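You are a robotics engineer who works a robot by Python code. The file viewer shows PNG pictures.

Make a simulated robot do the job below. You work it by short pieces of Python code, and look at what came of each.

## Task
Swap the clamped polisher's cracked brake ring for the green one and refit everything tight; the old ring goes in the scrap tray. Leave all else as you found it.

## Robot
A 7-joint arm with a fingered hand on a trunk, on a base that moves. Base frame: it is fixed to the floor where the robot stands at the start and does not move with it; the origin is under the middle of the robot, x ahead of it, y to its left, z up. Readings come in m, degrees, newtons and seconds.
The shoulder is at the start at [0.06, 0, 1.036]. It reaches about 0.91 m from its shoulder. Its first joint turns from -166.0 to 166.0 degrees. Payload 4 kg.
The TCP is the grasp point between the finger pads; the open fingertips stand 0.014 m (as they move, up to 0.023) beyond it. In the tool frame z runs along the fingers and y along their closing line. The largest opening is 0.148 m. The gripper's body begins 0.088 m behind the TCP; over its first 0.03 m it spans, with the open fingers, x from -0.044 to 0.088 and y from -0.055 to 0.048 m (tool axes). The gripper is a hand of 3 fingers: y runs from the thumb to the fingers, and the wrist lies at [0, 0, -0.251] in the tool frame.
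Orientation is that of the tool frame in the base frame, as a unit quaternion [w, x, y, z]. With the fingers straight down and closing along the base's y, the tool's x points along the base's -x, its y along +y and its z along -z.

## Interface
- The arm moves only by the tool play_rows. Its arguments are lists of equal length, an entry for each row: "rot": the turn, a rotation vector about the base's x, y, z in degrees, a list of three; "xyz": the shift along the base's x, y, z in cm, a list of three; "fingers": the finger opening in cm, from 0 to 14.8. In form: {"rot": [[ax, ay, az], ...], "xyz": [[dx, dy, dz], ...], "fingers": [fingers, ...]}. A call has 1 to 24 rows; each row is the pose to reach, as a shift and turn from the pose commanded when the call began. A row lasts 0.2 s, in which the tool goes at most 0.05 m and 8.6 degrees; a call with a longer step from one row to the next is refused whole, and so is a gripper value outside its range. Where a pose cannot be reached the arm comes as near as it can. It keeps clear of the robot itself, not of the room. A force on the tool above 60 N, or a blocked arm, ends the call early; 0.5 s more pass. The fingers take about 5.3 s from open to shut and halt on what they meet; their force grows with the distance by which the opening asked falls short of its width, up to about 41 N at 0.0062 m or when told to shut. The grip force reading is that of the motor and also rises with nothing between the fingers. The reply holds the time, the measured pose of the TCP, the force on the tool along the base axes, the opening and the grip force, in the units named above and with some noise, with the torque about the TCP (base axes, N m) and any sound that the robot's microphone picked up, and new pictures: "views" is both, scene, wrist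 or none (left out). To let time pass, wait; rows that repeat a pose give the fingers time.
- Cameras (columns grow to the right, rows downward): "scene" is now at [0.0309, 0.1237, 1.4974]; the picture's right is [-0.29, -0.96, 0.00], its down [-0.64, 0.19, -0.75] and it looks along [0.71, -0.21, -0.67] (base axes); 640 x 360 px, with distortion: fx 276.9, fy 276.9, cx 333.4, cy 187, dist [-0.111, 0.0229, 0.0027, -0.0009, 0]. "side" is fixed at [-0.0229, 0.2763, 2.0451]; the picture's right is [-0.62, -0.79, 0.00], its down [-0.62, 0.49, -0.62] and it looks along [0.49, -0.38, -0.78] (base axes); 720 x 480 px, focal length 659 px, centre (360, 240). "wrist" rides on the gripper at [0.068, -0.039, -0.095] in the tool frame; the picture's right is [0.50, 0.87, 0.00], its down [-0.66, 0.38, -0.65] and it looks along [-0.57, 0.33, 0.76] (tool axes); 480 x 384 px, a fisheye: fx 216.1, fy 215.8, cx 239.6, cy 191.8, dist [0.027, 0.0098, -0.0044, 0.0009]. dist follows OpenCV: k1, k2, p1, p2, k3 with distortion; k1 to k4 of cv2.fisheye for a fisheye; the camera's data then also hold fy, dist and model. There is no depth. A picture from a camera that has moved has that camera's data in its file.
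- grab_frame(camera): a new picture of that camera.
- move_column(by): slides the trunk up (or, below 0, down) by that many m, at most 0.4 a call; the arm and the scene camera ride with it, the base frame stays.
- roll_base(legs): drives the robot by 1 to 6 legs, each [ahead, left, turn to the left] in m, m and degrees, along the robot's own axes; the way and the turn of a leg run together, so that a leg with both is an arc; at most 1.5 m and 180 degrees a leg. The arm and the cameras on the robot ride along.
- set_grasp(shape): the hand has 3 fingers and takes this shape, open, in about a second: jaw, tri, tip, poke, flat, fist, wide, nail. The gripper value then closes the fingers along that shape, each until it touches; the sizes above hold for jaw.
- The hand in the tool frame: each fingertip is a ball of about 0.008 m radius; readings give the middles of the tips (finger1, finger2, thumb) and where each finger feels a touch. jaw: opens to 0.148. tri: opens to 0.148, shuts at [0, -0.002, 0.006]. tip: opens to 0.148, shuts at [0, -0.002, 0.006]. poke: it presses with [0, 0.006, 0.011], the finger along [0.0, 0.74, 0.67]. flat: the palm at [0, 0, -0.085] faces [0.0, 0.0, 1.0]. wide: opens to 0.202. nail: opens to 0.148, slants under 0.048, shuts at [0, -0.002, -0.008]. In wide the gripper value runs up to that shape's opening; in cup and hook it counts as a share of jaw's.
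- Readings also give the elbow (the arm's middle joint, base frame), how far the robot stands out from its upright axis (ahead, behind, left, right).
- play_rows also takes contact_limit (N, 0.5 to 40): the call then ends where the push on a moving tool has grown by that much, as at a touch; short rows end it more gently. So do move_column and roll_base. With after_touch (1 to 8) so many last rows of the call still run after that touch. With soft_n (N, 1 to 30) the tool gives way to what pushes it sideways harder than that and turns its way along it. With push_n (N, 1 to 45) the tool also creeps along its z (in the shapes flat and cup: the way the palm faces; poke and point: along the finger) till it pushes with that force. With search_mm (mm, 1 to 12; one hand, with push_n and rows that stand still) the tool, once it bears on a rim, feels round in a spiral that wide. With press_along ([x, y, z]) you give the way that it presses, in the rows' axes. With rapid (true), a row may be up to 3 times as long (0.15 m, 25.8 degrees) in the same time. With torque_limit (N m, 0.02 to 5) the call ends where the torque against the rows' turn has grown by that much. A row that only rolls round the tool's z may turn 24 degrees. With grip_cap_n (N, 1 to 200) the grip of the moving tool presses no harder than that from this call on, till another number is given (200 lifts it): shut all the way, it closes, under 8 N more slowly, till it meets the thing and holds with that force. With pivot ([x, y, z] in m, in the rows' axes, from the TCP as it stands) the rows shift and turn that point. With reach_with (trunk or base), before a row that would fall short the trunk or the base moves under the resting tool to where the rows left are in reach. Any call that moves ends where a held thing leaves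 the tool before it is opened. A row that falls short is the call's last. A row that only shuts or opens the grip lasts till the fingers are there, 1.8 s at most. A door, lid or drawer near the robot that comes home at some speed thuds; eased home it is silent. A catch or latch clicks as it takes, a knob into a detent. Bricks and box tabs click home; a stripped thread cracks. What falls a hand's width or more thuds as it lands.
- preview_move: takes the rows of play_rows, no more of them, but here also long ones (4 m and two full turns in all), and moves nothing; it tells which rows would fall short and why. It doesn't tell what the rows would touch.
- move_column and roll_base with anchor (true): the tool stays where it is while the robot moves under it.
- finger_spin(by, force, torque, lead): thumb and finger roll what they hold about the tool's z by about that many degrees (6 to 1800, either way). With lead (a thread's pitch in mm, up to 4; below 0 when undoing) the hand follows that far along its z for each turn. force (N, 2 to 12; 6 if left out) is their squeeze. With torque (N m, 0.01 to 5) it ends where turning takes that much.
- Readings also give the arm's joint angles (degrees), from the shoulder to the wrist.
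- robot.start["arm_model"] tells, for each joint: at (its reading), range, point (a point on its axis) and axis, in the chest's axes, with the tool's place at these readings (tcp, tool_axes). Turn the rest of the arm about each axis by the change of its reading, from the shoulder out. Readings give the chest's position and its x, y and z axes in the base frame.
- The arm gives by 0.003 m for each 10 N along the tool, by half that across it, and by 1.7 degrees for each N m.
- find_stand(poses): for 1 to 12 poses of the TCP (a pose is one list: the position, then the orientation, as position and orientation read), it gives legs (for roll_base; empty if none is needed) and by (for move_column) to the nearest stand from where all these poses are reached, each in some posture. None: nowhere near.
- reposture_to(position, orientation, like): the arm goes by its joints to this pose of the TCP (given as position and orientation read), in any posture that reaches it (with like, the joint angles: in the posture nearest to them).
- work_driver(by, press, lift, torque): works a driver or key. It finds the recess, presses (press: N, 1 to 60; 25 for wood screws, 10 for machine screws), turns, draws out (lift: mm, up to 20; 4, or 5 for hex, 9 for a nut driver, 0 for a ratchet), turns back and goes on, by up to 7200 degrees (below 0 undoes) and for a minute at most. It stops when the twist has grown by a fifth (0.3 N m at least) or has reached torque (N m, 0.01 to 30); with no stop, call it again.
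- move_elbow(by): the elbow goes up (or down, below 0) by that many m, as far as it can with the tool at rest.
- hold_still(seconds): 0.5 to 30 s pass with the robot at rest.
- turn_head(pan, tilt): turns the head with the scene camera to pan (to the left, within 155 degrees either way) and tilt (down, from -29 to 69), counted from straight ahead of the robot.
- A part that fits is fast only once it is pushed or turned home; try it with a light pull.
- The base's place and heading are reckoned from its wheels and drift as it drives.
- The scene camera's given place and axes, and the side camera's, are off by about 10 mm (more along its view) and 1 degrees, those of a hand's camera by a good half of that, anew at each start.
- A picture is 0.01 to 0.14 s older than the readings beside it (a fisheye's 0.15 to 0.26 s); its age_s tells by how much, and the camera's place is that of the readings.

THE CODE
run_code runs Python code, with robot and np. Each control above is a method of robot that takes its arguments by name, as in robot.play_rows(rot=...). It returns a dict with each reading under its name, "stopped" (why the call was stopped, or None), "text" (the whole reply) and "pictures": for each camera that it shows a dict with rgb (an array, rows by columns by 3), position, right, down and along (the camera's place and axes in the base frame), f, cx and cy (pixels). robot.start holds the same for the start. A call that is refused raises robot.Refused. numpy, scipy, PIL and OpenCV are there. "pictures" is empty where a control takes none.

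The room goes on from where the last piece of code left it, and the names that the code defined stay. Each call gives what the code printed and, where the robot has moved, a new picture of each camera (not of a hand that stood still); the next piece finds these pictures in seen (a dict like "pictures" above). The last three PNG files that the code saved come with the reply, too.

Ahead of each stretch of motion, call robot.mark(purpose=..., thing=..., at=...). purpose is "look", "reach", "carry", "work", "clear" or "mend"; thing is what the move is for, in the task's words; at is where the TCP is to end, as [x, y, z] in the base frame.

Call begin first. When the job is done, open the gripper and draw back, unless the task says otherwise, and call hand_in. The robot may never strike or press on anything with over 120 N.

Request:
begin()

```text
The code runs in /workdir/runs/start0.
time: 0.0
position: [0.1936, -0.266, 1.1528]
orientation: [0.001, 0.0, 1.0, 0.0]
ft_force: [-0.5, 0.4, -0.4]
torque: [-0.03, 0.0, -0.02]
opening: 0.1478
gripper_force: 0.1
shape: jaw
fingertips: [[0.0716, 0.0403, 0.0068], [-0.0705, 0.0409, 0.0062], [0.0003, -0.0825, 0.0058]]
joint angles: [-4.2, -20.3, -49.6, 101.8, -15.3, 91.6, -134.0]
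elbow: [-0.0323, -0.037, 1.36]
trunk travel left (down, up): [-0.471, 0.119]
robot x, y, heading: [0.0018, 0.0006, 0.0]
stands out: [0.275, 0.285, 0.318, 0.356]
chest position: [-0.0003, 0.0, 1.036]
chest axes: [[1.0, 0.0, 0.0001], [0.0, 1.0, 0.0], [-0.0001, 0.0, 1.0]]
head pan, tilt: [-16.7, 41.8]
at 0 s; pictures: scene, wrist, side
```

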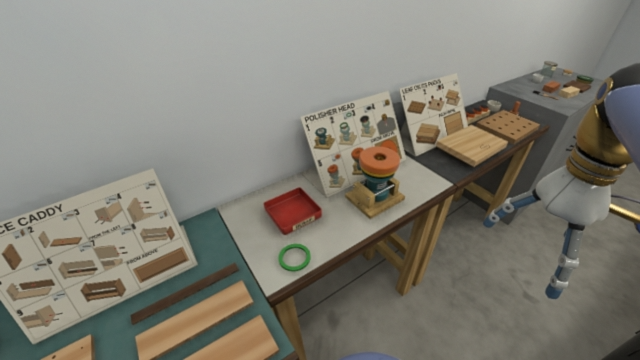

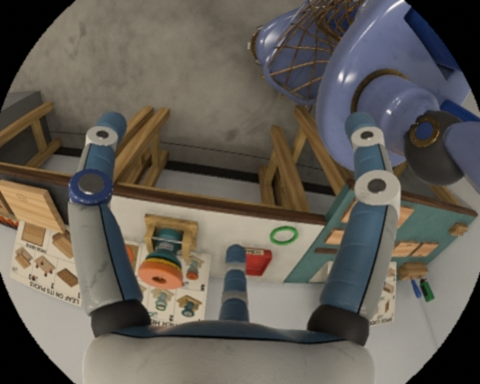

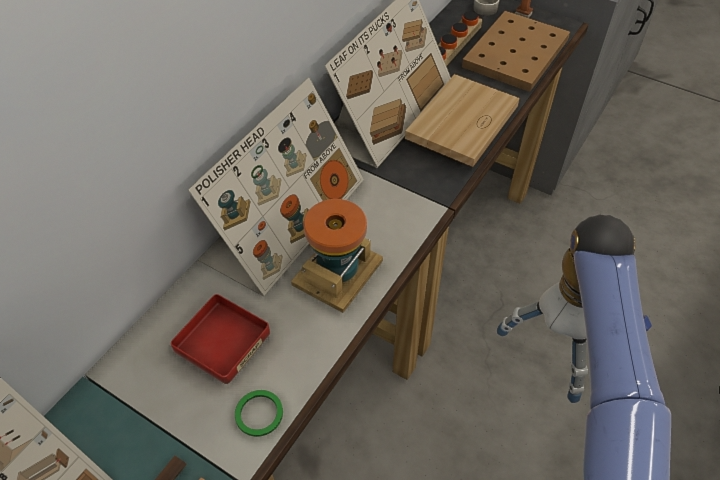

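```python
from PIL import Image
import cv2
S=robot.start
print(S.keys())
for k,v in S['pictures'].items():
    print(k,{a:(b if a!='rgb' else b.shape) for a,b in v.items()})
print(S['arm_model'])
def crop(p,box,sc,name):
    im=Image.fromarray(p['rgb'] if isinstance(p,dict) else p).crop(box)
    im=im.resize((int(im.width*sc),int(im.height*sc)),Image.LANCZOS); im.save(name)
crop(S['pictures']['side'],(180,70,400,320),5,'a.png')
crop(S['pictures']['scene'],(290,80,420,230),7,'b.png')
```

```text
dict_keys(['stopped', 'text', 'time', 'position', 'orientation', 'ft_force', 'torque', 'opening', 'gripper_force', 'shape', 'fingertips', 'joint angles', 'elbow', 'trunk travel left (down, up)', 'robot x, y, heading', 'stands out', 'chest position', 'chest axes', 'head pan, tilt', 'pictures', 'arm_model'])
scene {'position': array([0.0309, 0.1237, 1.4974]), 'right': array([-0.287 , -0.9579,  0.    ]), 'down': array([-0.6387,  0.1914, -0.7453]), 'along': array([ 0.7139, -0.2139, -0.6667]), 'f': 276.9, 'cx': 333.4, 'cy': 187.0, 'fy': 276.9, 'dist': array([-0.111 ,  0.0229,  0.0027, -0.0009,  0.    ]), 'model': 'radial', 'age_s': 0.019, 'rgb': (360, 640, 3)}
wrist {'position': array([ 0.1251, -0.3037,  1.2488]), 'right': array([-0.4986,  0.8668, -0.0013]), 'down': array([0.6551, 0.3777, 0.6545]), 'along': array([ 0.5678,  0.3254, -0.7561]), 'f': 216.1, 'cx': 239.6, 'cy': 191.8, 'fy': 215.8, 'dist': array([ 0.027 ,  0.0098, -0.0044,  0.0009]), 'model': 'fisheye', 'age_s': 0.18, 'rgb': (384, 480, 3)}
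side {'position': array([-0.0229,  0.2763,  2.0451]), 'right': array([-0.6194, -0.7851,  0.    ]), 'down': array([-0.6151,  0.4852, -0.6215]), 'along': array([ 0.4879, -0.3849, -0.7834]), 'f': 659.4, 'cx': 360.0, 'cy': 240.0, 'age_s': 0.063, 'rgb': (480, 720, 3)}
{'at': [-4.24, -20.31, -49.6, 101.78, -15.32, 91.64, -134.0], 'range': [[-164.0, 164.0], [-84.0, 118.0], [-147.0, 147.0], [2.0, 147.0], [-164.0, 164.0], [-115.0, 115.0], [-172.0, 172.0]], 'point': [[0.06, 0.0, -0.1617], [0.0601, 0.0, 0.0002], [0.0251, -0.0026, 0.0949], [-0.0323, -0.0347, 0.3241], [0.0347, -0.1128, 0.3623], [0.1929, -0.2655, 0.3686], [0.1929, -0.2655, 0.2986]], 'axis': [[-0.0001, 0.0, -1.0], [-0.0739, 0.9973, 0.0], [-0.3461, -0.0257, 0.9379], [0.6644, 0.6991, 0.2643], [0.7191, -0.6943, 0.0287], [0.6946, 0.7194, 0.0001], [0.0001, 0.0001, -1.0]], 'slides': [False, False, False, False, False, False, False], 'tcp': [0.1929, -0.2655, 0.1179], 'tool_axes': [[-1.0, -0.0002, -0.0001], [-0.0002, 1.0, 0.0001], [0.0001, 0.0001, -1.0]]}
at 0 s; pictures: a.png, b.png
```

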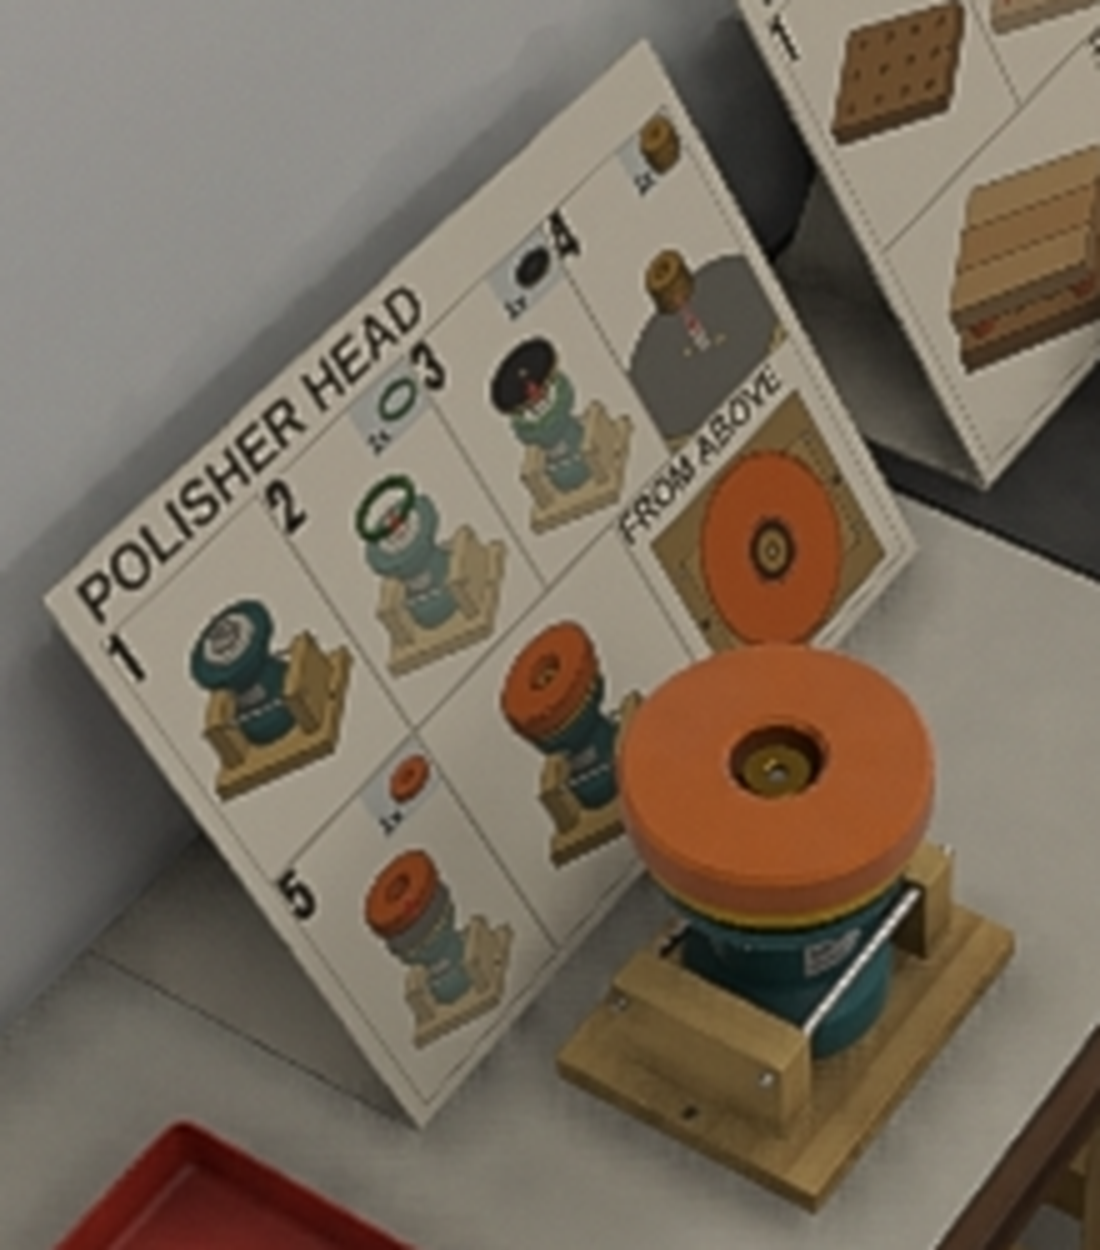

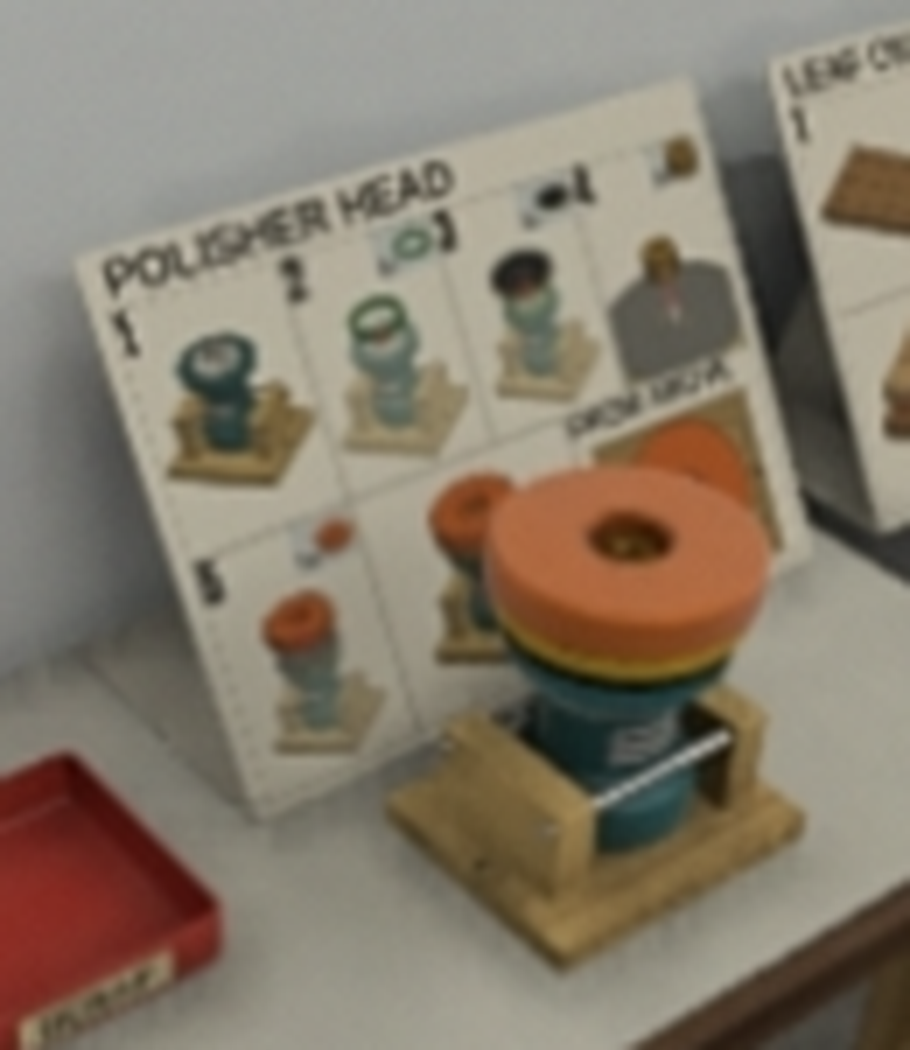

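```python
def Kof(p): return np.array([[p['f'],0,p['cx']],[0,p.get('fy',p['f']),p['cy']],[0,0,1.]])
def Rof(p): return np.array([p['right'],p['down'],p['along']])
def ray(p,uv):
    pt=np.array([[uv]],float)
    if p.get('model')=='fisheye':
        x=(uv[0]-p['cx'])/p['f']; y=(uv[1]-p['cy'])/p['fy']; td=np.hypot(x,y); t=td; k=p['dist']
        for _ in range(20): t=td/(1+k[0]*t**2+k[1]*t**4+k[2]*t**6+k[3]*t**8)
        d=np.array([np.sin(t)*x/max(td,1e-9),np.sin(t)*y/max(td,1e-9),np.cos(t)])
    elif 'dist' in p:
        n=cv2.undistortPointsIter(pt,Kof(p),np.array(p['dist']),None,None,(3,100,1e-9))[0,0]; d=np.array([n[0],n[1],1])
    else: d=np.array([(uv[0]-p['cx'])/p['f'],(uv[1]-p['cy'])/p['f'],1])
    d=Rof(p).T@d
    return np.array(p['position']),d/np.linalg.norm(d)
def proj(p,P):
    P=np.atleast_2d(np.array(P,float)); c=(P-p['position'])@Rof(p).T
    if p.get('model')=='fisheye':
        r=np.hypot(c[:,0],c[:,1]); t=np.arctan2(r,c[:,2]); k=p['dist']
        td=t*(1+k[0]*t**2+k[1]*t**4+k[2]*t**6+k[3]*t**8); r=np.maximum(r,1e-9)
        return np.c_[p['cx']+p['f']*td*c[:,0]/r,p['cy']+p['fy']*td*c[:,1]/r]
    return cv2.projectPoints(c,np.zeros(3),np.zeros(3),Kof(p),np.array(p.get('dist',np.zeros(5))))[0][:,0]
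def tri(*obs):
    A=np.zeros((3,3));b=np.zeros(3);rs=[ray(p,uv) for p,uv in obs]
    for o,d in rs:
        M=np.eye(3)-np.outer(d,d);A+=M;b+=M@o
    P=np.linalg.solve(A,b)
    return P.round(4),[round(float(np.linalg.norm(np.cross(P-o,d))),4) for o,d in rs]
def onz(p,uv,z):
    o,d=ray(p,uv); return (o+d*(z-o[2])/d[2])
def avg(cam,n=8):
    fr=[robot.grab_frame(camera=cam) for _ in range(n)]
    ps=[f['pictures'][cam] for f in fr]
    p=dict(ps[-1]); p['rgb']=np.mean([q['rgb'].astype(float) for q in ps],0).round().astype(np.uint8); return p
sd0=avg('side',12); sc0=avg('scene',12); wr0=avg('wrist',8)
from PIL import ImageDraw
def gcrop(p,box,sc,name,step=10,pts=None,gain=1.0):
    a=p['rgb'] if isinstance(p,dict) else p
    a=np.clip(a.astype(float)*gain,0,255).astype(np.uint8)
    im=Image.fromarray(a).crop(box)
    im=im.resize((int(im.width*sc),int(im.height*sc)),Image.BICUBIC); d=ImageDraw.Draw(im)
    for x in range((box[0]//step+1)*step,box[2],step):
        X=(x-box[0]+.5)*sc; d.line([X,0,X,8],fill=(255,255,0)); d.text((X+2,8),str(x),fill=(255,255,0))
    for y in range((box[1]//step+1)*step,box[3],step):
        Y=(y-box[1]+.5)*sc; d.line([0,Y,8,Y],fill=(255,255,0)); d.text((10,Y-5),str(y),fill=(255,255,0))
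    if pts is not None:
        for u,v in pts:
            X=(u-box[0]+.5)*sc;Y=(v-box[1]+.5)*sc; d.ellipse([X-1,Y-1,X+1,Y+1],fill=(0,255,255))
    im.save(name)
gcrop(sd0,(280,185,400,320),8,'a.png',gain=1.4)
gcrop(sc0,(335,135,415,225),12,'b.png',gain=1.3)
gcrop(wr0,(115,200,315,320),6,'c.png',gain=1.2)
```

```text
at 0 s; pictures: a.png, b.png, c.png
```

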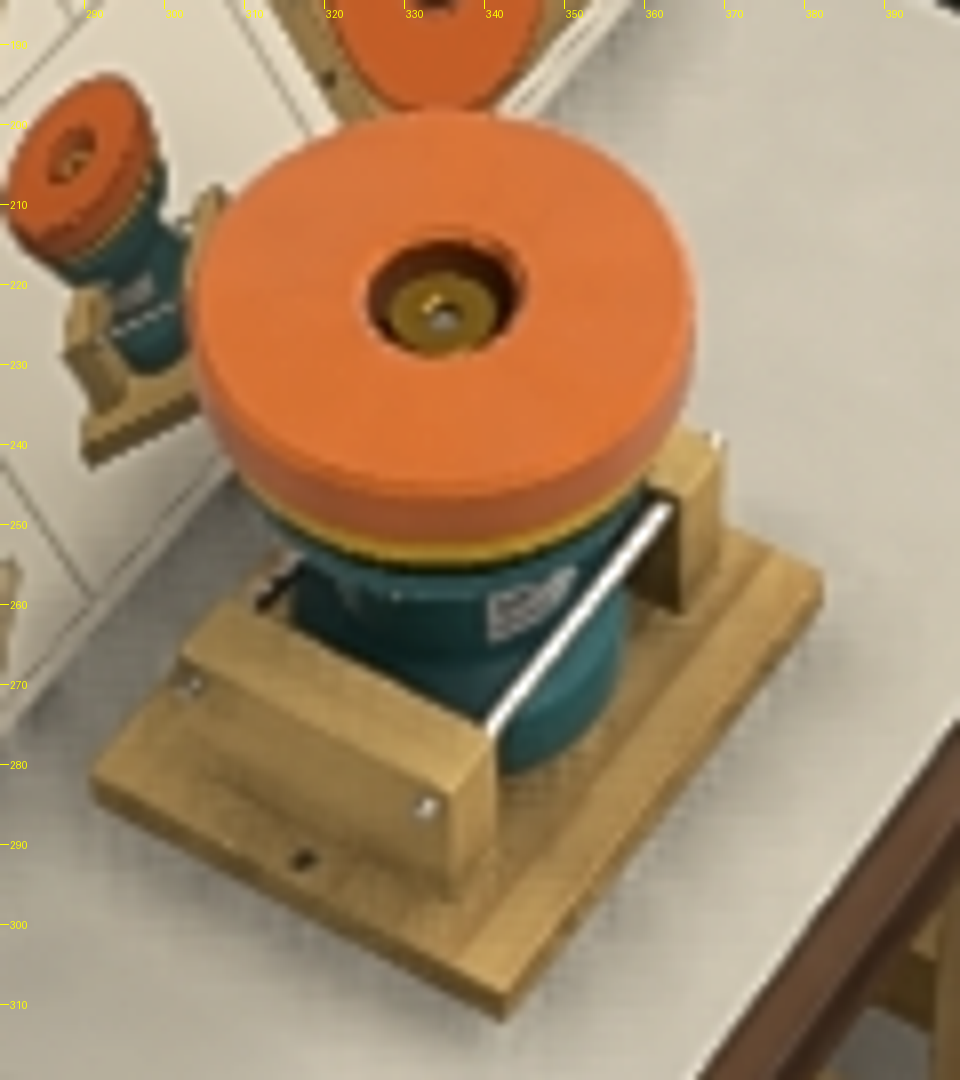

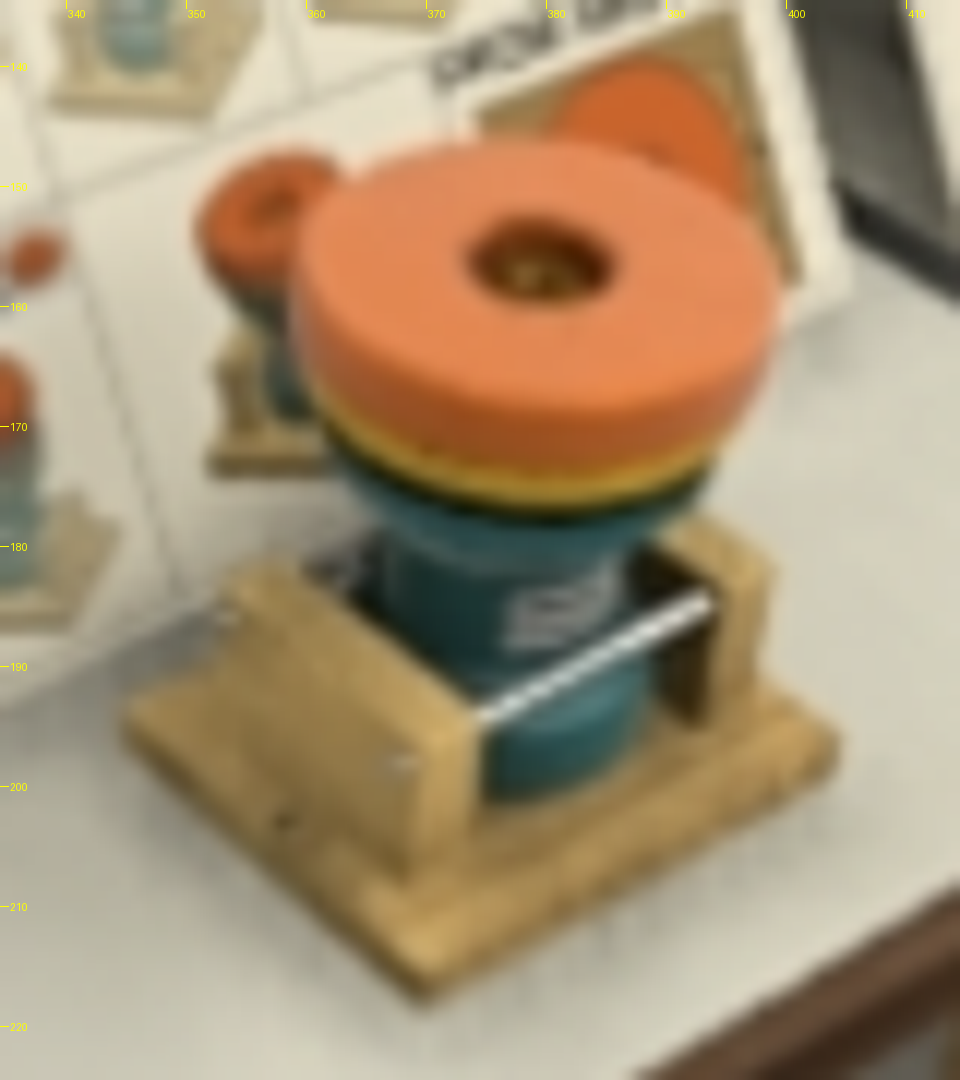

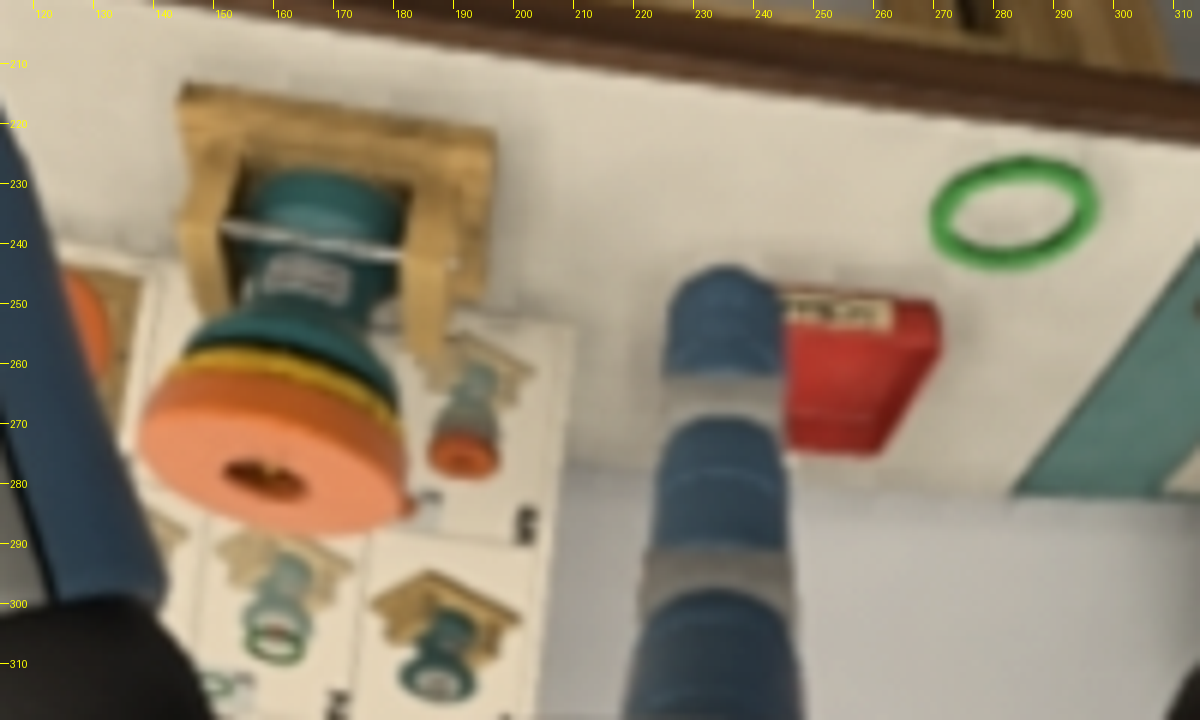

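```python
print('padtop',tri((sd0,(334.8,221.5)),(sc0,(379.3,156.3)),(wr0,(158.6,279))))
print('ring',tri((sd0,(259,412)),(sc0,(294.5,256.5)),(wr0,(283.5,235))))
print('base FL top',tri((sd0,(342,308.5)),(sc0,(369.8,214.2)),(wr0,(197,224.5))))
print('base FL bot',tri((sd0,(342,312)),(sc0,(369.8,218)),(wr0,(197,221))))
print('base FR top',tri((sd0,(382.5,256.5)),(sc0,(404.5,195.5)),(wr0,(144,217))))
print('base BL top',tri((sd0,(290.5,281)),(sc0,(344.5,193.5))))
print('sheet TL',tri((sd0,(188.5,189.5)),(sc0,(300.5,116.5))))
print('sheet TR',tri((sd0,(308.5,77.5)),(sc0,(388,90.5))))
print('sheet BL',tri((sd0,(264,295)),(sc0,(326.5,196.5))))
print('table FL',tri((sd0,(88,376)),(sc0,(218,208))))
src=np.float32([[188.5,189.5],[308.5,77.5],[363.5,179.5],[264,295.5]])
H=cv2.getPerspectiveTransform(src,np.float32([[0,0],[1400,0],[1400,1000],[0,1000]]))
Image.fromarray(np.clip(cv2.warpPerspective(sd0['rgb'],H,(1400,1000),flags=cv2.INTER_CUBIC)*1.4,0,255).astype(np.uint8)).save('a.png')
gcrop(sd0,(60,160,480,480),3,'b.png',step=20,gain=1.3)
gcrop(sc0,(200,80,480,320),4.5,'c.png',step=20,gain=1.2)
```

```text
padtop (array([ 0.6979, -0.2296,  0.9893]), [0.0067, 0.0156, 0.0095])
ring (array([0.5231, 0.0971, 0.816 ]), [0.0027, 0.0162, 0.0135])
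base FL top (array([ 0.6026, -0.1711,  0.8302]), [0.0055, 0.0146, 0.0093])
base FL bot (array([ 0.6031, -0.1721,  0.8142]), [0.0061, 0.017, 0.0113])
base FR top (array([ 0.6524, -0.3257,  0.8338]), [0.0081, 0.0187, 0.0109])
base BL top (array([ 0.798 , -0.1551,  0.7343]), [0.0022, 0.0022])
sheet TL (array([ 0.9445, -0.0256,  1.0223]), [0.0009, 0.0009])
sheet TR (array([ 1.1091, -0.4545,  1.0077]), [0.0013, 0.0013])
sheet BL (array([ 0.8043, -0.0822,  0.7326]), [0.0031, 0.0031])
table FL (array([0.8538, 0.336 , 0.7439]), [0.0049, 0.0049])
at 0 s; pictures: a.png, b.png, c.png
```

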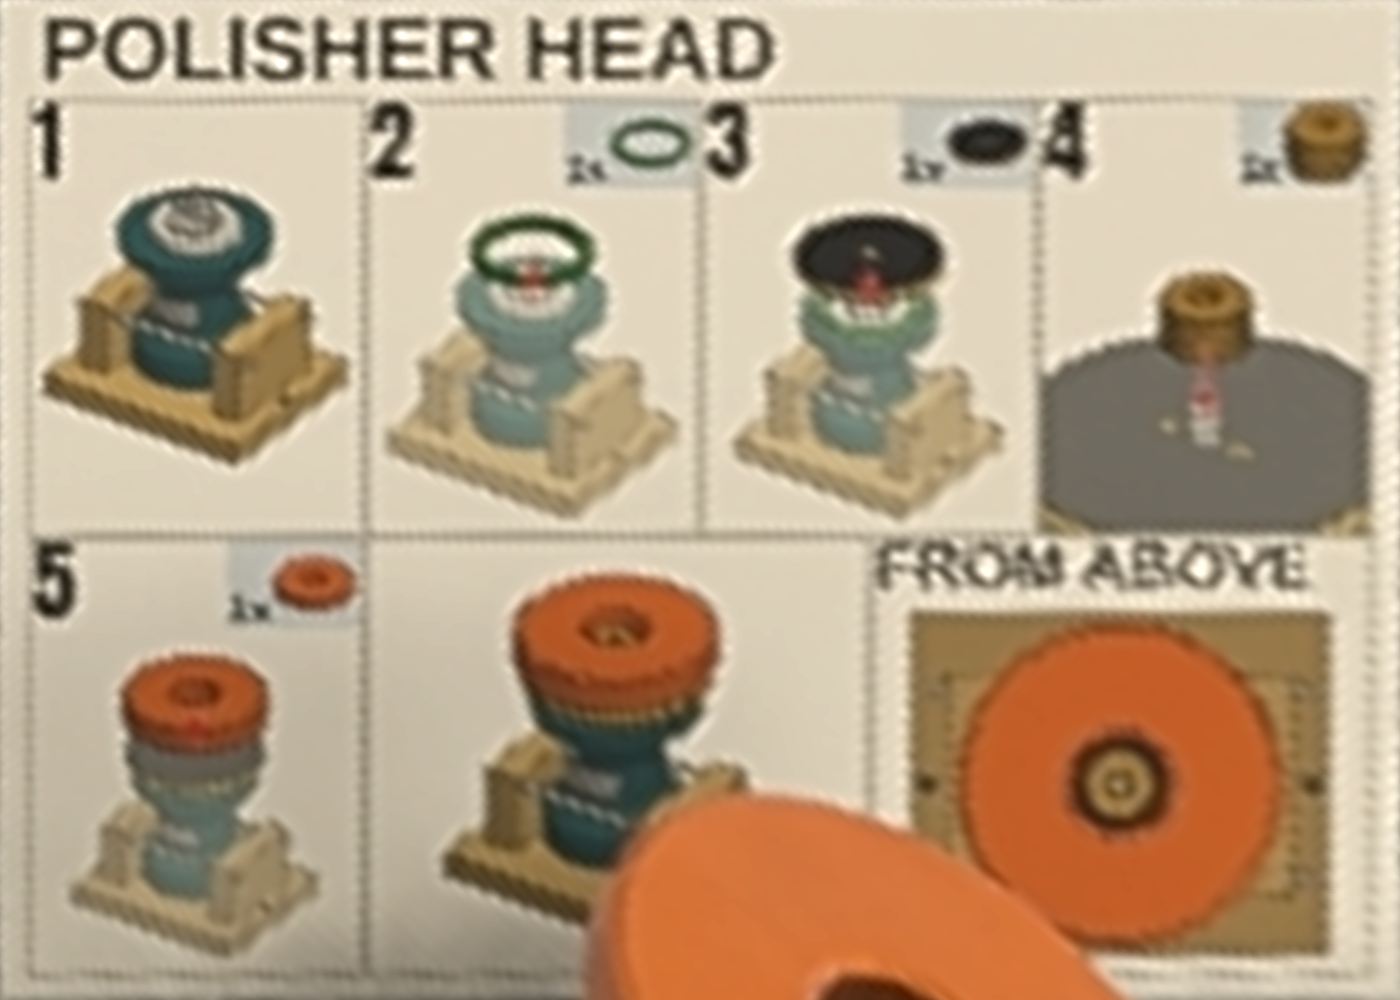

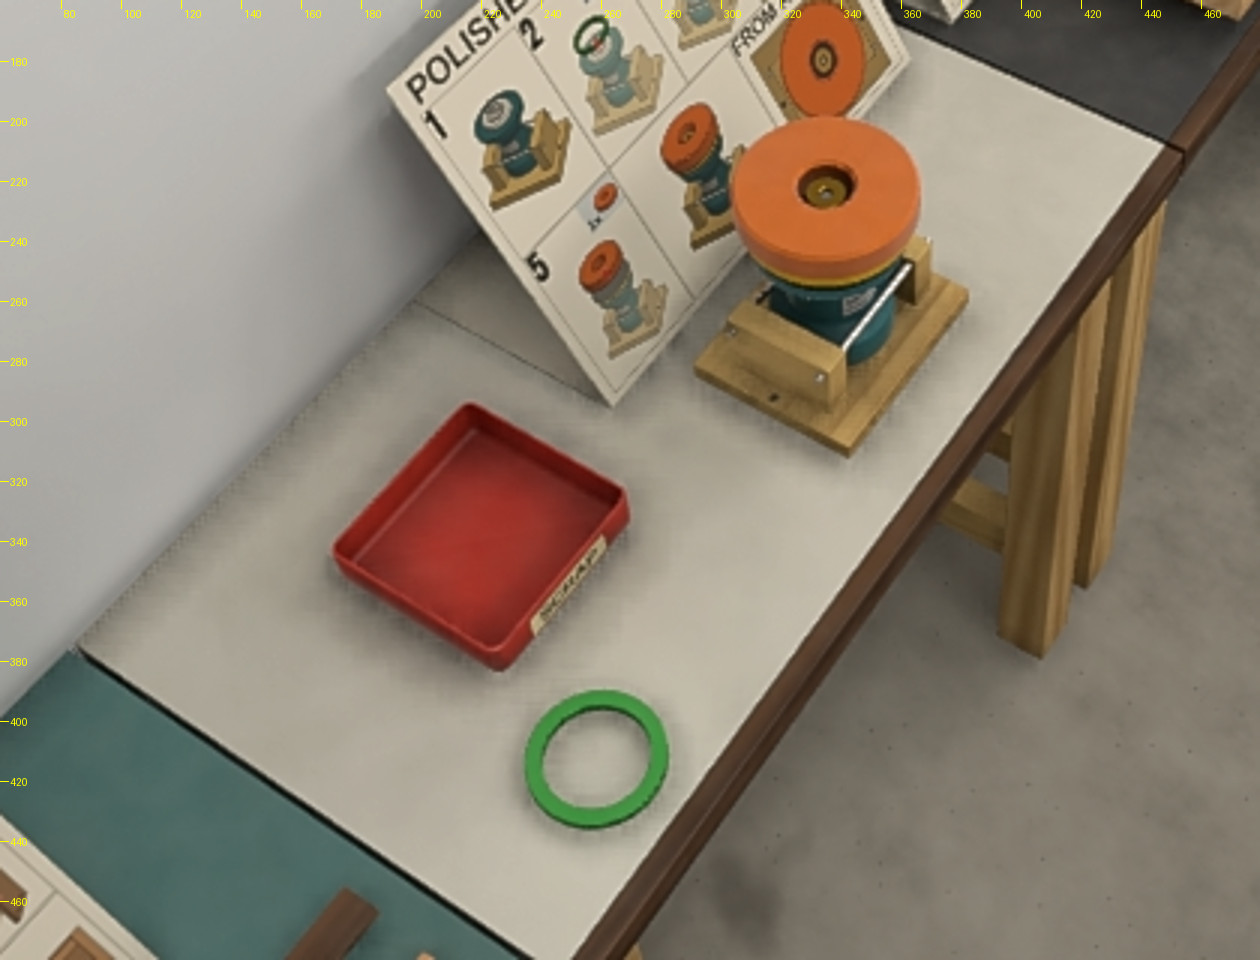

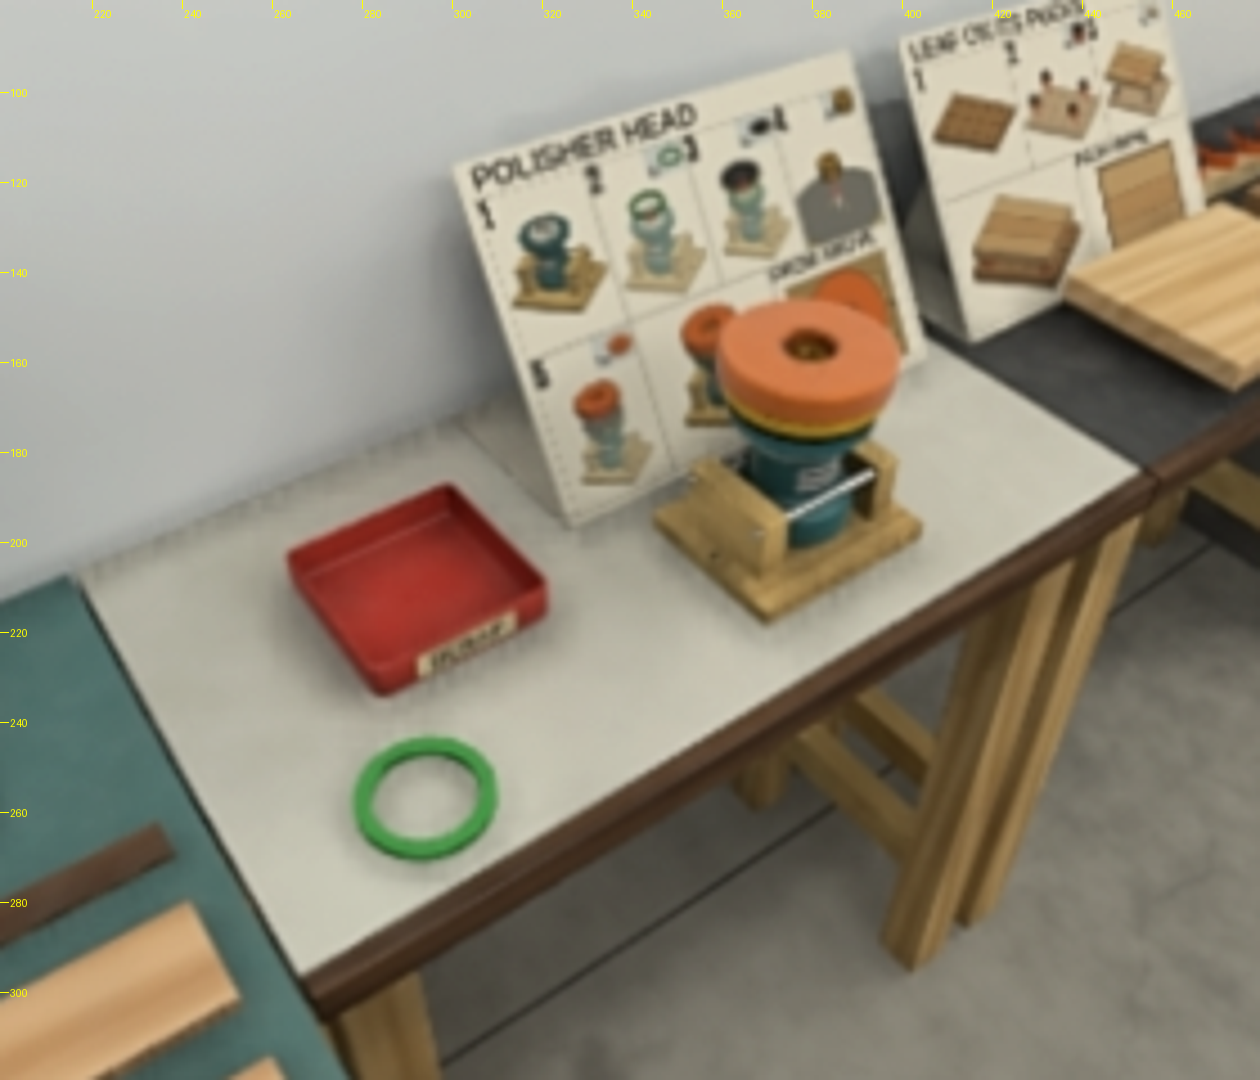

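```python
from scipy.spatial.transform import Rotation as Rot
def q2R(q): return Rot.from_quat([q[1],q[2],q[3],q[0]])
def R2q(R):
    x,y,z,w=R.as_quat(); return [w,x,y,z]
def tipsW(r): return q2R(r['orientation']).apply(np.array(r['fingertips']))+np.array(r['position'])
T=tipsW(S); print(T)
print(proj(sd0,T),proj(sc0,T),proj(wr0,T))
gcrop(sd0,(480,260,620,420),7,'a.png',pts=proj(sd0,T),gain=1.5)
gcrop(sc0,(470,150,630,310),7,'b.png',pts=proj(sc0,T),gain=1.3)
gcrop(wr0,(50,90,430,340),3.4,'c.png',step=20,pts=proj(wr0,T),gain=1.3)
print(S['text'])
```

```text
[[ 0.12201374 -0.2257      1.14585681]
 [ 0.26411226 -0.2251      1.14674101]
 [ 0.1933116  -0.3485      1.14699941]]
[[567.24638823 394.00643522]
 [497.29515746 328.09174948]
 [584.04708715 316.66463807]] [[544.48340291 281.38100957]
 [483.77909988 212.94116888]
 [563.23201701 225.63616014]] [[366.26849727 118.884558  ]
 [238.38503374 254.24481341]
 [107.36848383 121.21999479]]
time: 0.0
position: [0.1936, -0.266, 1.1528]
orientation: [0.001, 0.0, 1.0, 0.0]
ft_force: [-0.5, 0.4, -0.4]
torque: [-0.03, 0.0, -0.02]
opening: 0.1478
gripper_force: 0.1
shape: jaw
fingertips: [[0.0716, 0.0403, 0.0068], [-0.0705, 0.0409, 0.0062], [0.0003, -0.0825, 0.0058]]
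joint angles: [-4.2, -20.3, -49.6, 101.8, -15.3, 91.6, -134.0]
elbow: [-0.0323, -0.037, 1.36]
trunk travel left (down, up): [-0.471, 0.119]
robot x, y, heading: [0.0018, 0.0006, 0.0]
stands out: [0.275, 0.285, 0.318, 0.356]
chest position: [-0.0003, 0.0, 1.036]
chest axes: [[1.0, 0.0, 0.0001], [0.0, 1.0, 0.0], [-0.0001, 0.0, 1.0]]
head pan, tilt: [-16.7, 41.8]
at 0 s; pictures: a.png, b.png, c.png
```

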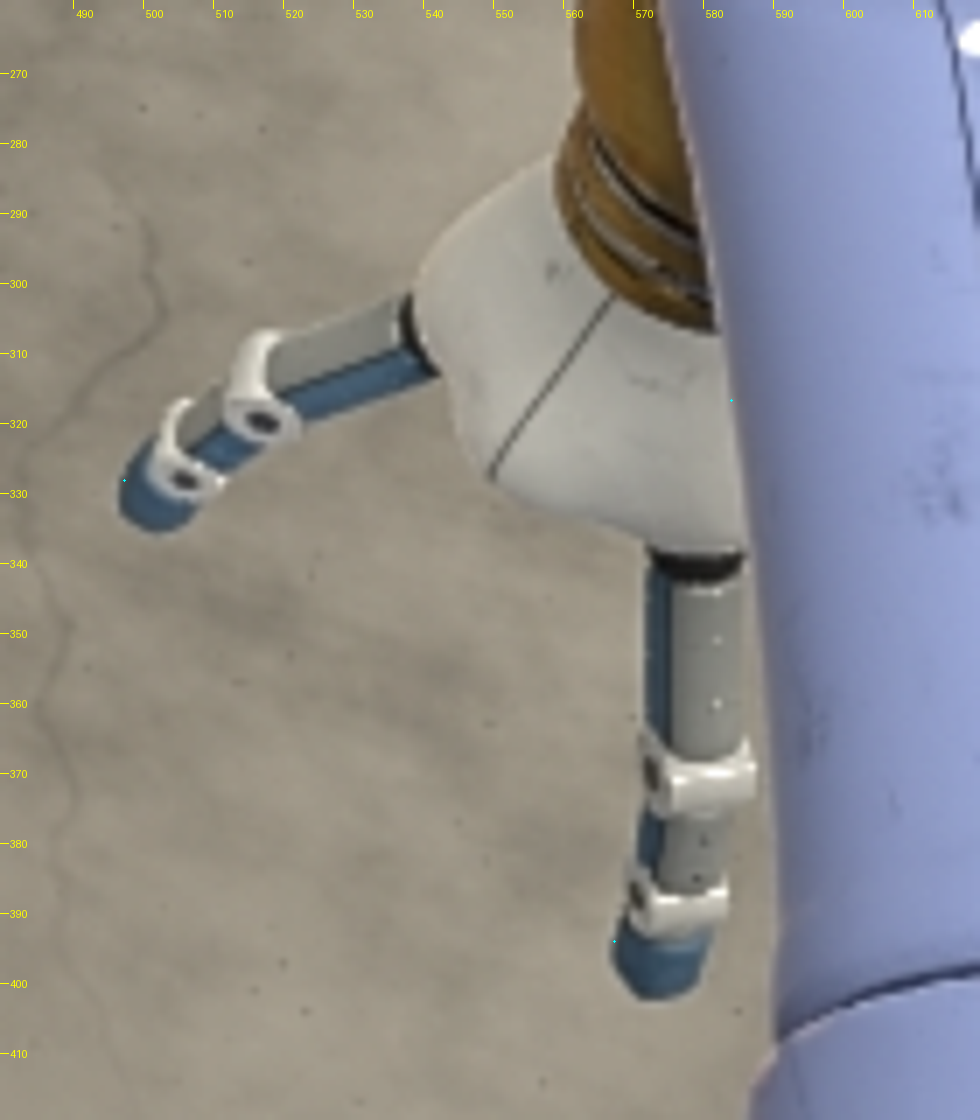

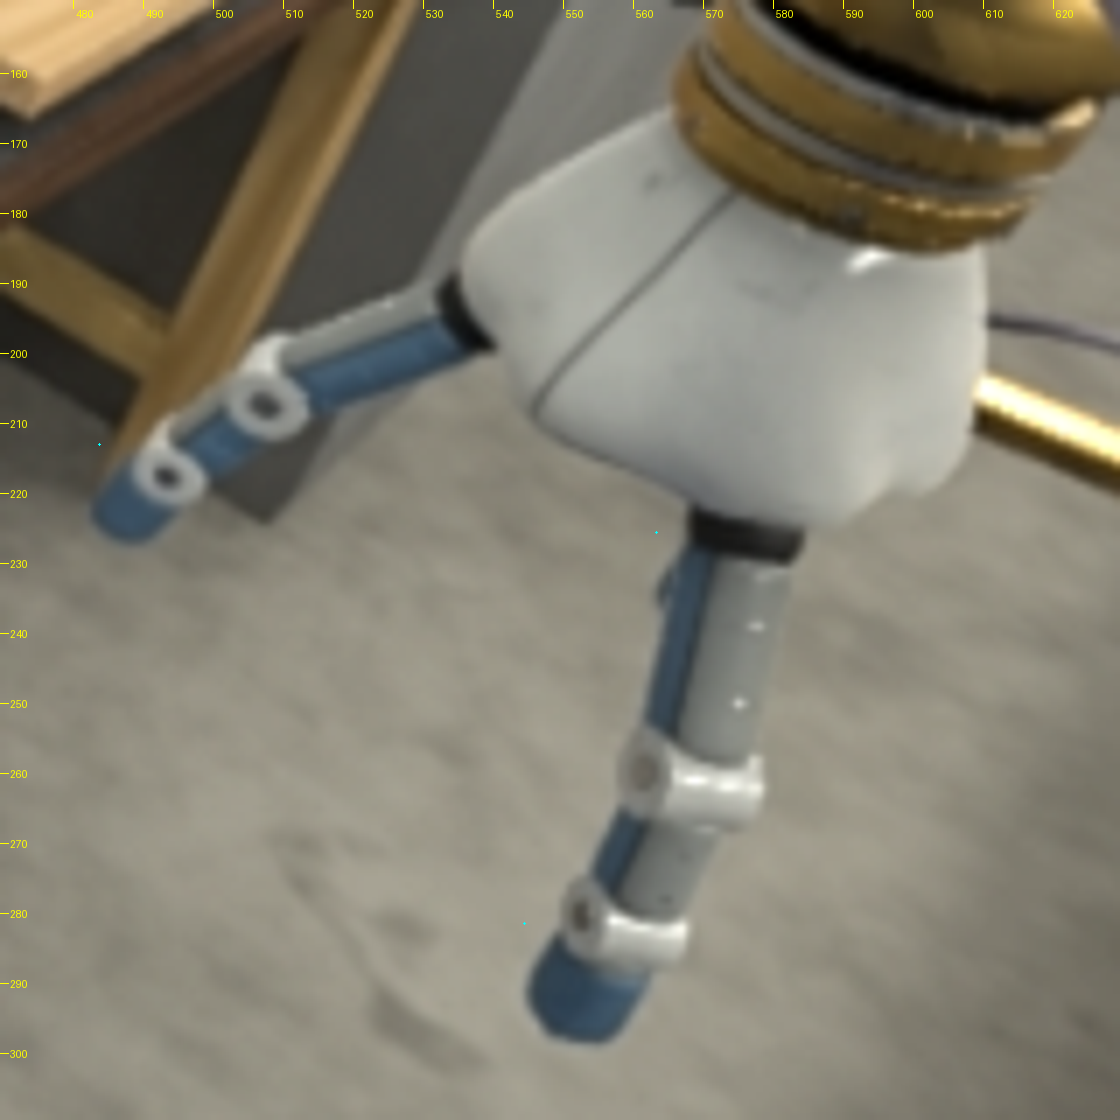

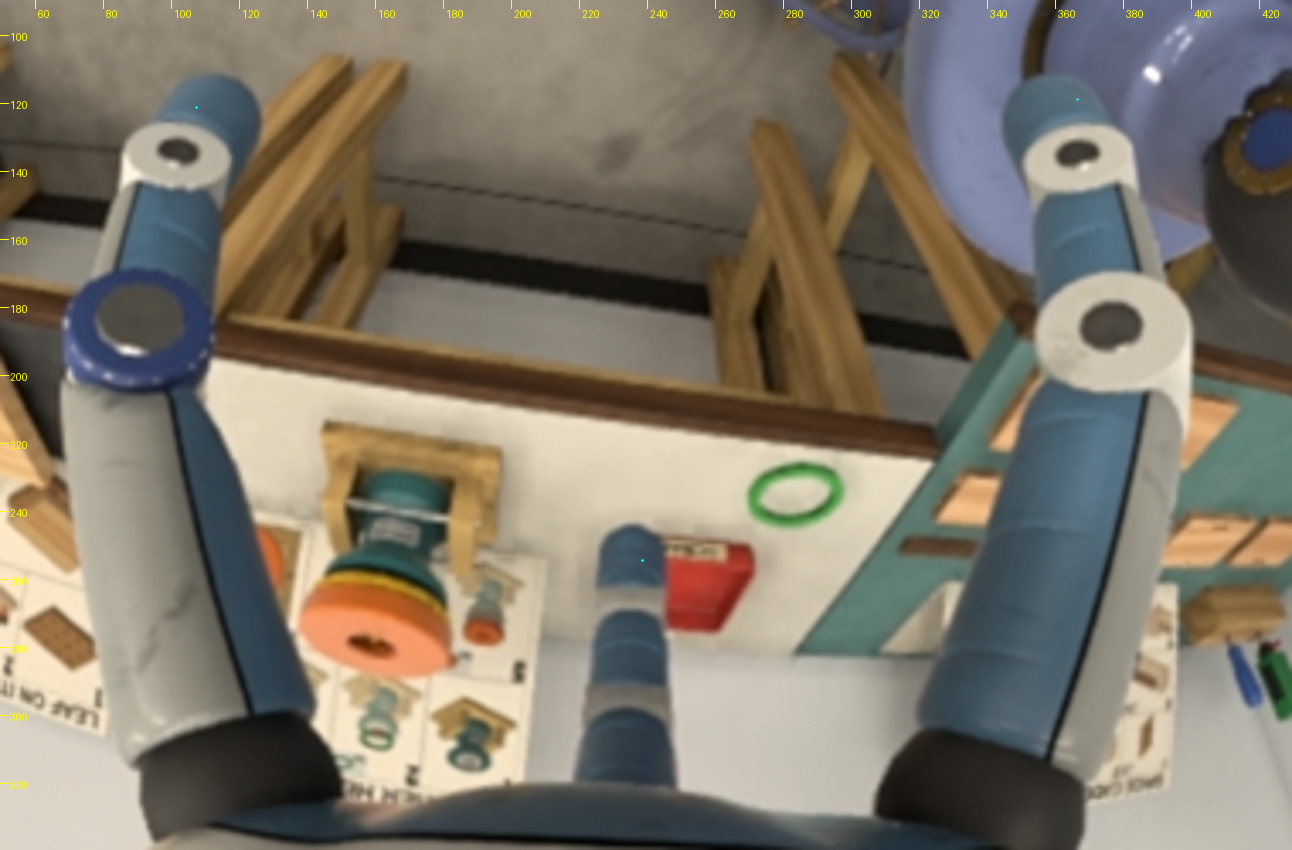

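```python
from scipy.optimize import least_squares
def corr(p,c):
    q=dict(p); R=Rof(p)
    U,_,Vt=np.linalg.svd(R); R=U@Vt
    q['position']=np.array(p['position'])+R.T@c[:3]
    R2=Rot.from_rotvec(c[3:6]).as_matrix().T@R
    q['right'],q['down'],q['along']=R2; return q
OBS=[] # (cam, pic, name or 3D, uv, sigma)
def add(cam,p,d,s=0.6):
    for k,uv in d.items(): OBS.append((cam,p,k,np.array(uv,float),s))
FIX={'f1_0':T[0],'f2_0':T[1],'th_0':T[2]}
add('side',sd0,{'f1_0':(573.3,396),'f2_0':(502.3,329.8),'pad':(334.8,221.5),'ring':(258.5,411.7),'bFLt':(342,308.5),'bFLb':(342,312),'bFRt':(382.5,256.5),'bBLt':(290.5,281),
 'sTL':(188.3,189.3),'sTR':(308.5,77.5),'sBL':(263.7,294.7),'sBR':(363.5,179.5),'tBL':(86,376),'tFR':(448,208.5),'trBL':(170.5,343),'trBR':(215.7,293.7),'trFR':(268,323.5),'foot':(406.7,378.5)})
add('scene',sc0,{'f1_0':(552.8,290.7),'f2_0':(488.3,221.7),'pad':(379.3,156.3),'ring':(294.2,256.2),'bFLt':(369.8,214.2),'bFLb':(369.8,218),'bFRt':(404.5,195.5),'bBLt':(344.5,193.5),
 'sTL':(300,116),'sTR':(388,90.3),'sBL':(326.3,196.7),'sBR':(405.5,158.5),'tBL':(216.8,207.5),'tFR':(452.5,183.7),'tFL':(266.2,295.6),'trBL':(263.3,203.2),'trBR':(299.4,187),'trFR':(321,208)})
add('wrist',wr0,{'f1_0':(359.5,125.5),'f2_0':(235.3,253),'th_0':(112.5,125)},1.5)
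add('wrist',wr0,{'pad':(158.6,279),'ring':(283.6,235.4),'bFLt':(197,224.5),'bFLb':(197,221),'bFRt':(144,217),'sBL':(210,253.5),'tBL':(283,281.8),'tFL':(321.5,225),'trBL':(261,275.3)},0.8)
ONTABLE=['bFLb','sBL','sBR','tBL','tFR','tFL']
def BA(verbose=True):
    names=sorted({o[2] for o in OBS if o[2] not in FIX})
    x0=[np.zeros(18),[0.8]]
    for n in names:
        ob=[(o[1],o[3]) for o in OBS if o[2]==n]
        x0.append(tri(*ob)[0] if len(ob)>1 else onz(*ob[0],0 if n=='foot' else 0.8))
    x0=np.concatenate(x0); ci={'side':0,'scene':6,'wrist':12}
    def f(x):
        r=[]; L={n:x[19+3*i:22+3*i] for i,n in enumerate(names)}; L.update(FIX)
        for cam,p,n,uv,s in OBS: r+=list((proj(corr(p,x[ci[cam]:ci[cam]+6]),L[n])[0]-uv)/s)
        for c,k in (('side',1),('scene',1),('wrist',.55)):
            r+=list(x[ci[c]:ci[c]+6]/(k*np.array([.007,.007,.012,.013,.013,.013])))
        for n in ONTABLE: r.append((L[n][2]-x[18])/.001)
        r.append(L['foot'][2]/.002)
        return np.array(r)
    s=least_squares(f,x0,x_scale=0.01)
    x=s.x; L={n:x[19+3*i:22+3*i] for i,n in enumerate(names)}
    C={c:x[i:i+6] for c,i in ci.items()}
    if verbose:
        print('cost',s.cost,'ztable',x[18],np.sqrt(np.linalg.inv(s.jac.T@s.jac)[18,18]))
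        for c in C: print(c,(C[c][:3]*1000).round(1),np.degrees(C[c][3:]).round(2))
        for n in L: print(n,L[n].round(4))
    return C,L,x[18]
C,L,ZT=BA()
```

```text
cost 11.706944870825511 ztable 0.8105543927412572 0.005798897758582574
side [-0.9 -2.4  4.8] [ 0.03 -0.27  0.3 ]
scene [-1.4 -2.4  3.9] [ 1.51 -0.48  0.19]
wrist [ 0.7 -0.5 -6.6] [ 0.23  0.14 -0.2 ]
bBLt [ 0.7524 -0.1248  0.8224]
bFLb [ 0.6207 -0.1704  0.8106]
bFLt [ 0.6183 -0.169   0.8295]
bFRt [ 0.6722 -0.3271  0.8296]
foot [ 0.694  -0.4729 -0.    ]
pad [ 0.712  -0.2275  0.9923]
ring [0.535  0.1016 0.8199]
sBL [ 0.7666 -0.0599  0.8107]
sBR [ 0.9051 -0.4568  0.8106]
sTL [ 0.9026 -0.009   1.0775]
sTR [ 1.046  -0.406   1.0726]
tBL [0.8263 0.3354 0.8107]
tFL [0.438  0.1967 0.8102]
tFR [ 0.6964 -0.5579  0.8105]
trBL [0.7638 0.1657 0.845 ]
trBR [0.8147 0.0289 0.8414]
trFR [ 0.6718 -0.0159  0.8551]
at 0 s; pictures: none, as the robot has not moved
```

```python
def cs(p,cam): return corr(p,C[cam])
sd=cs(sd0,'side'); sc=cs(sc0,'scene'); wr=cs(wr0,'wrist')
th=np.radians(18.9); eV=np.array([np.cos(th),np.sin(th),0]); eU=np.array([-np.sin(th),np.cos(th),0])
def UV(P): return np.array([P@eU,P@eV]).round(3)
def XY(u,v,z): return u*eU+v*eV+np.array([0,0,z])
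for n in L: print(n,UV(L[n]))
def ortho(p,z,u0,u1,v0,v1,res,name,grid=0.05,gain=1.3):
    us=np.arange(u0,u1,-res); vs=np.arange(v1,v0,-res)
    UU,VV=np.meshgrid(us,vs); P=UU.reshape(-1,1)*eU+VV.reshape(-1,1)*eV+[0,0,z]
    m=proj(p,P).astype(np.float32).reshape(len(vs),len(us),2)
    im=Image.fromarray(np.clip(cv2.remap(p['rgb'],m[...,0],m[...,1],cv2.INTER_CUBIC)*gain,0,255).astype(np.uint8)); d=ImageDraw.Draw(im)
    for u in np.arange(np.floor(u0/grid)*grid,u1,-grid):
        X=(u0-u)/res; d.text((X+2,2),'%.2f'%u,fill=(255,255,0))
        for v in np.arange(np.floor(v1/grid)*grid,v0,-grid):
            Y=(v1-v)/res; d.ellipse([X-1,Y-1,X+1,Y+1],fill=(0,0,255)); d.text((2,Y),'%.2f'%v,fill=(255,255,0))
    im.save(name)
ortho(sd,ZT,0.25,-0.95,0.3,0.95,0.001,'a.png')
def circ(c,r,n=60):
    t=np.linspace(0,2*np.pi,n,endpoint=False); return np.c_[c[0]+r*np.cos(t),c[1]+r*np.sin(t),np.full(n,c[2])]
P=L['pad']
cc=np.vstack([circ(P,.065),circ(P,.02,20),circ(P-[0,0,.025],.065),circ(P-[0,0,.035],.06)])
gcrop(sd,(280,185,400,320),8,'b.png',pts=proj(sd,cc),gain=1.4)
G=L['ring']
gcrop(sd,(225,380,295,445),12,'c.png',pts=proj(sd,np.vstack([circ(G,.047),circ(G,.036)])),gain=1.4)
```

```text
bBLt [-0.362  0.671]
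bFLb [-0.362  0.532]
bFLt [-0.36  0.53]
bFRt [-0.527  0.53 ]
foot [-0.672  0.503]
pad [-0.446  0.6  ]
ring [-0.077  0.539]
sBL [-0.305  0.706]
sBR [-0.725  0.708]
sTL [-0.301  0.851]
sTR [-0.723  0.858]
tBL [0.05 0.89]
tFL [0.044 0.478]
tFR [-0.753  0.478]
trBL [-0.091  0.776]
trBR [-0.237  0.78 ]
trFR [-0.233  0.63 ]
at 0 s; pictures: a.png, b.png, c.png
```

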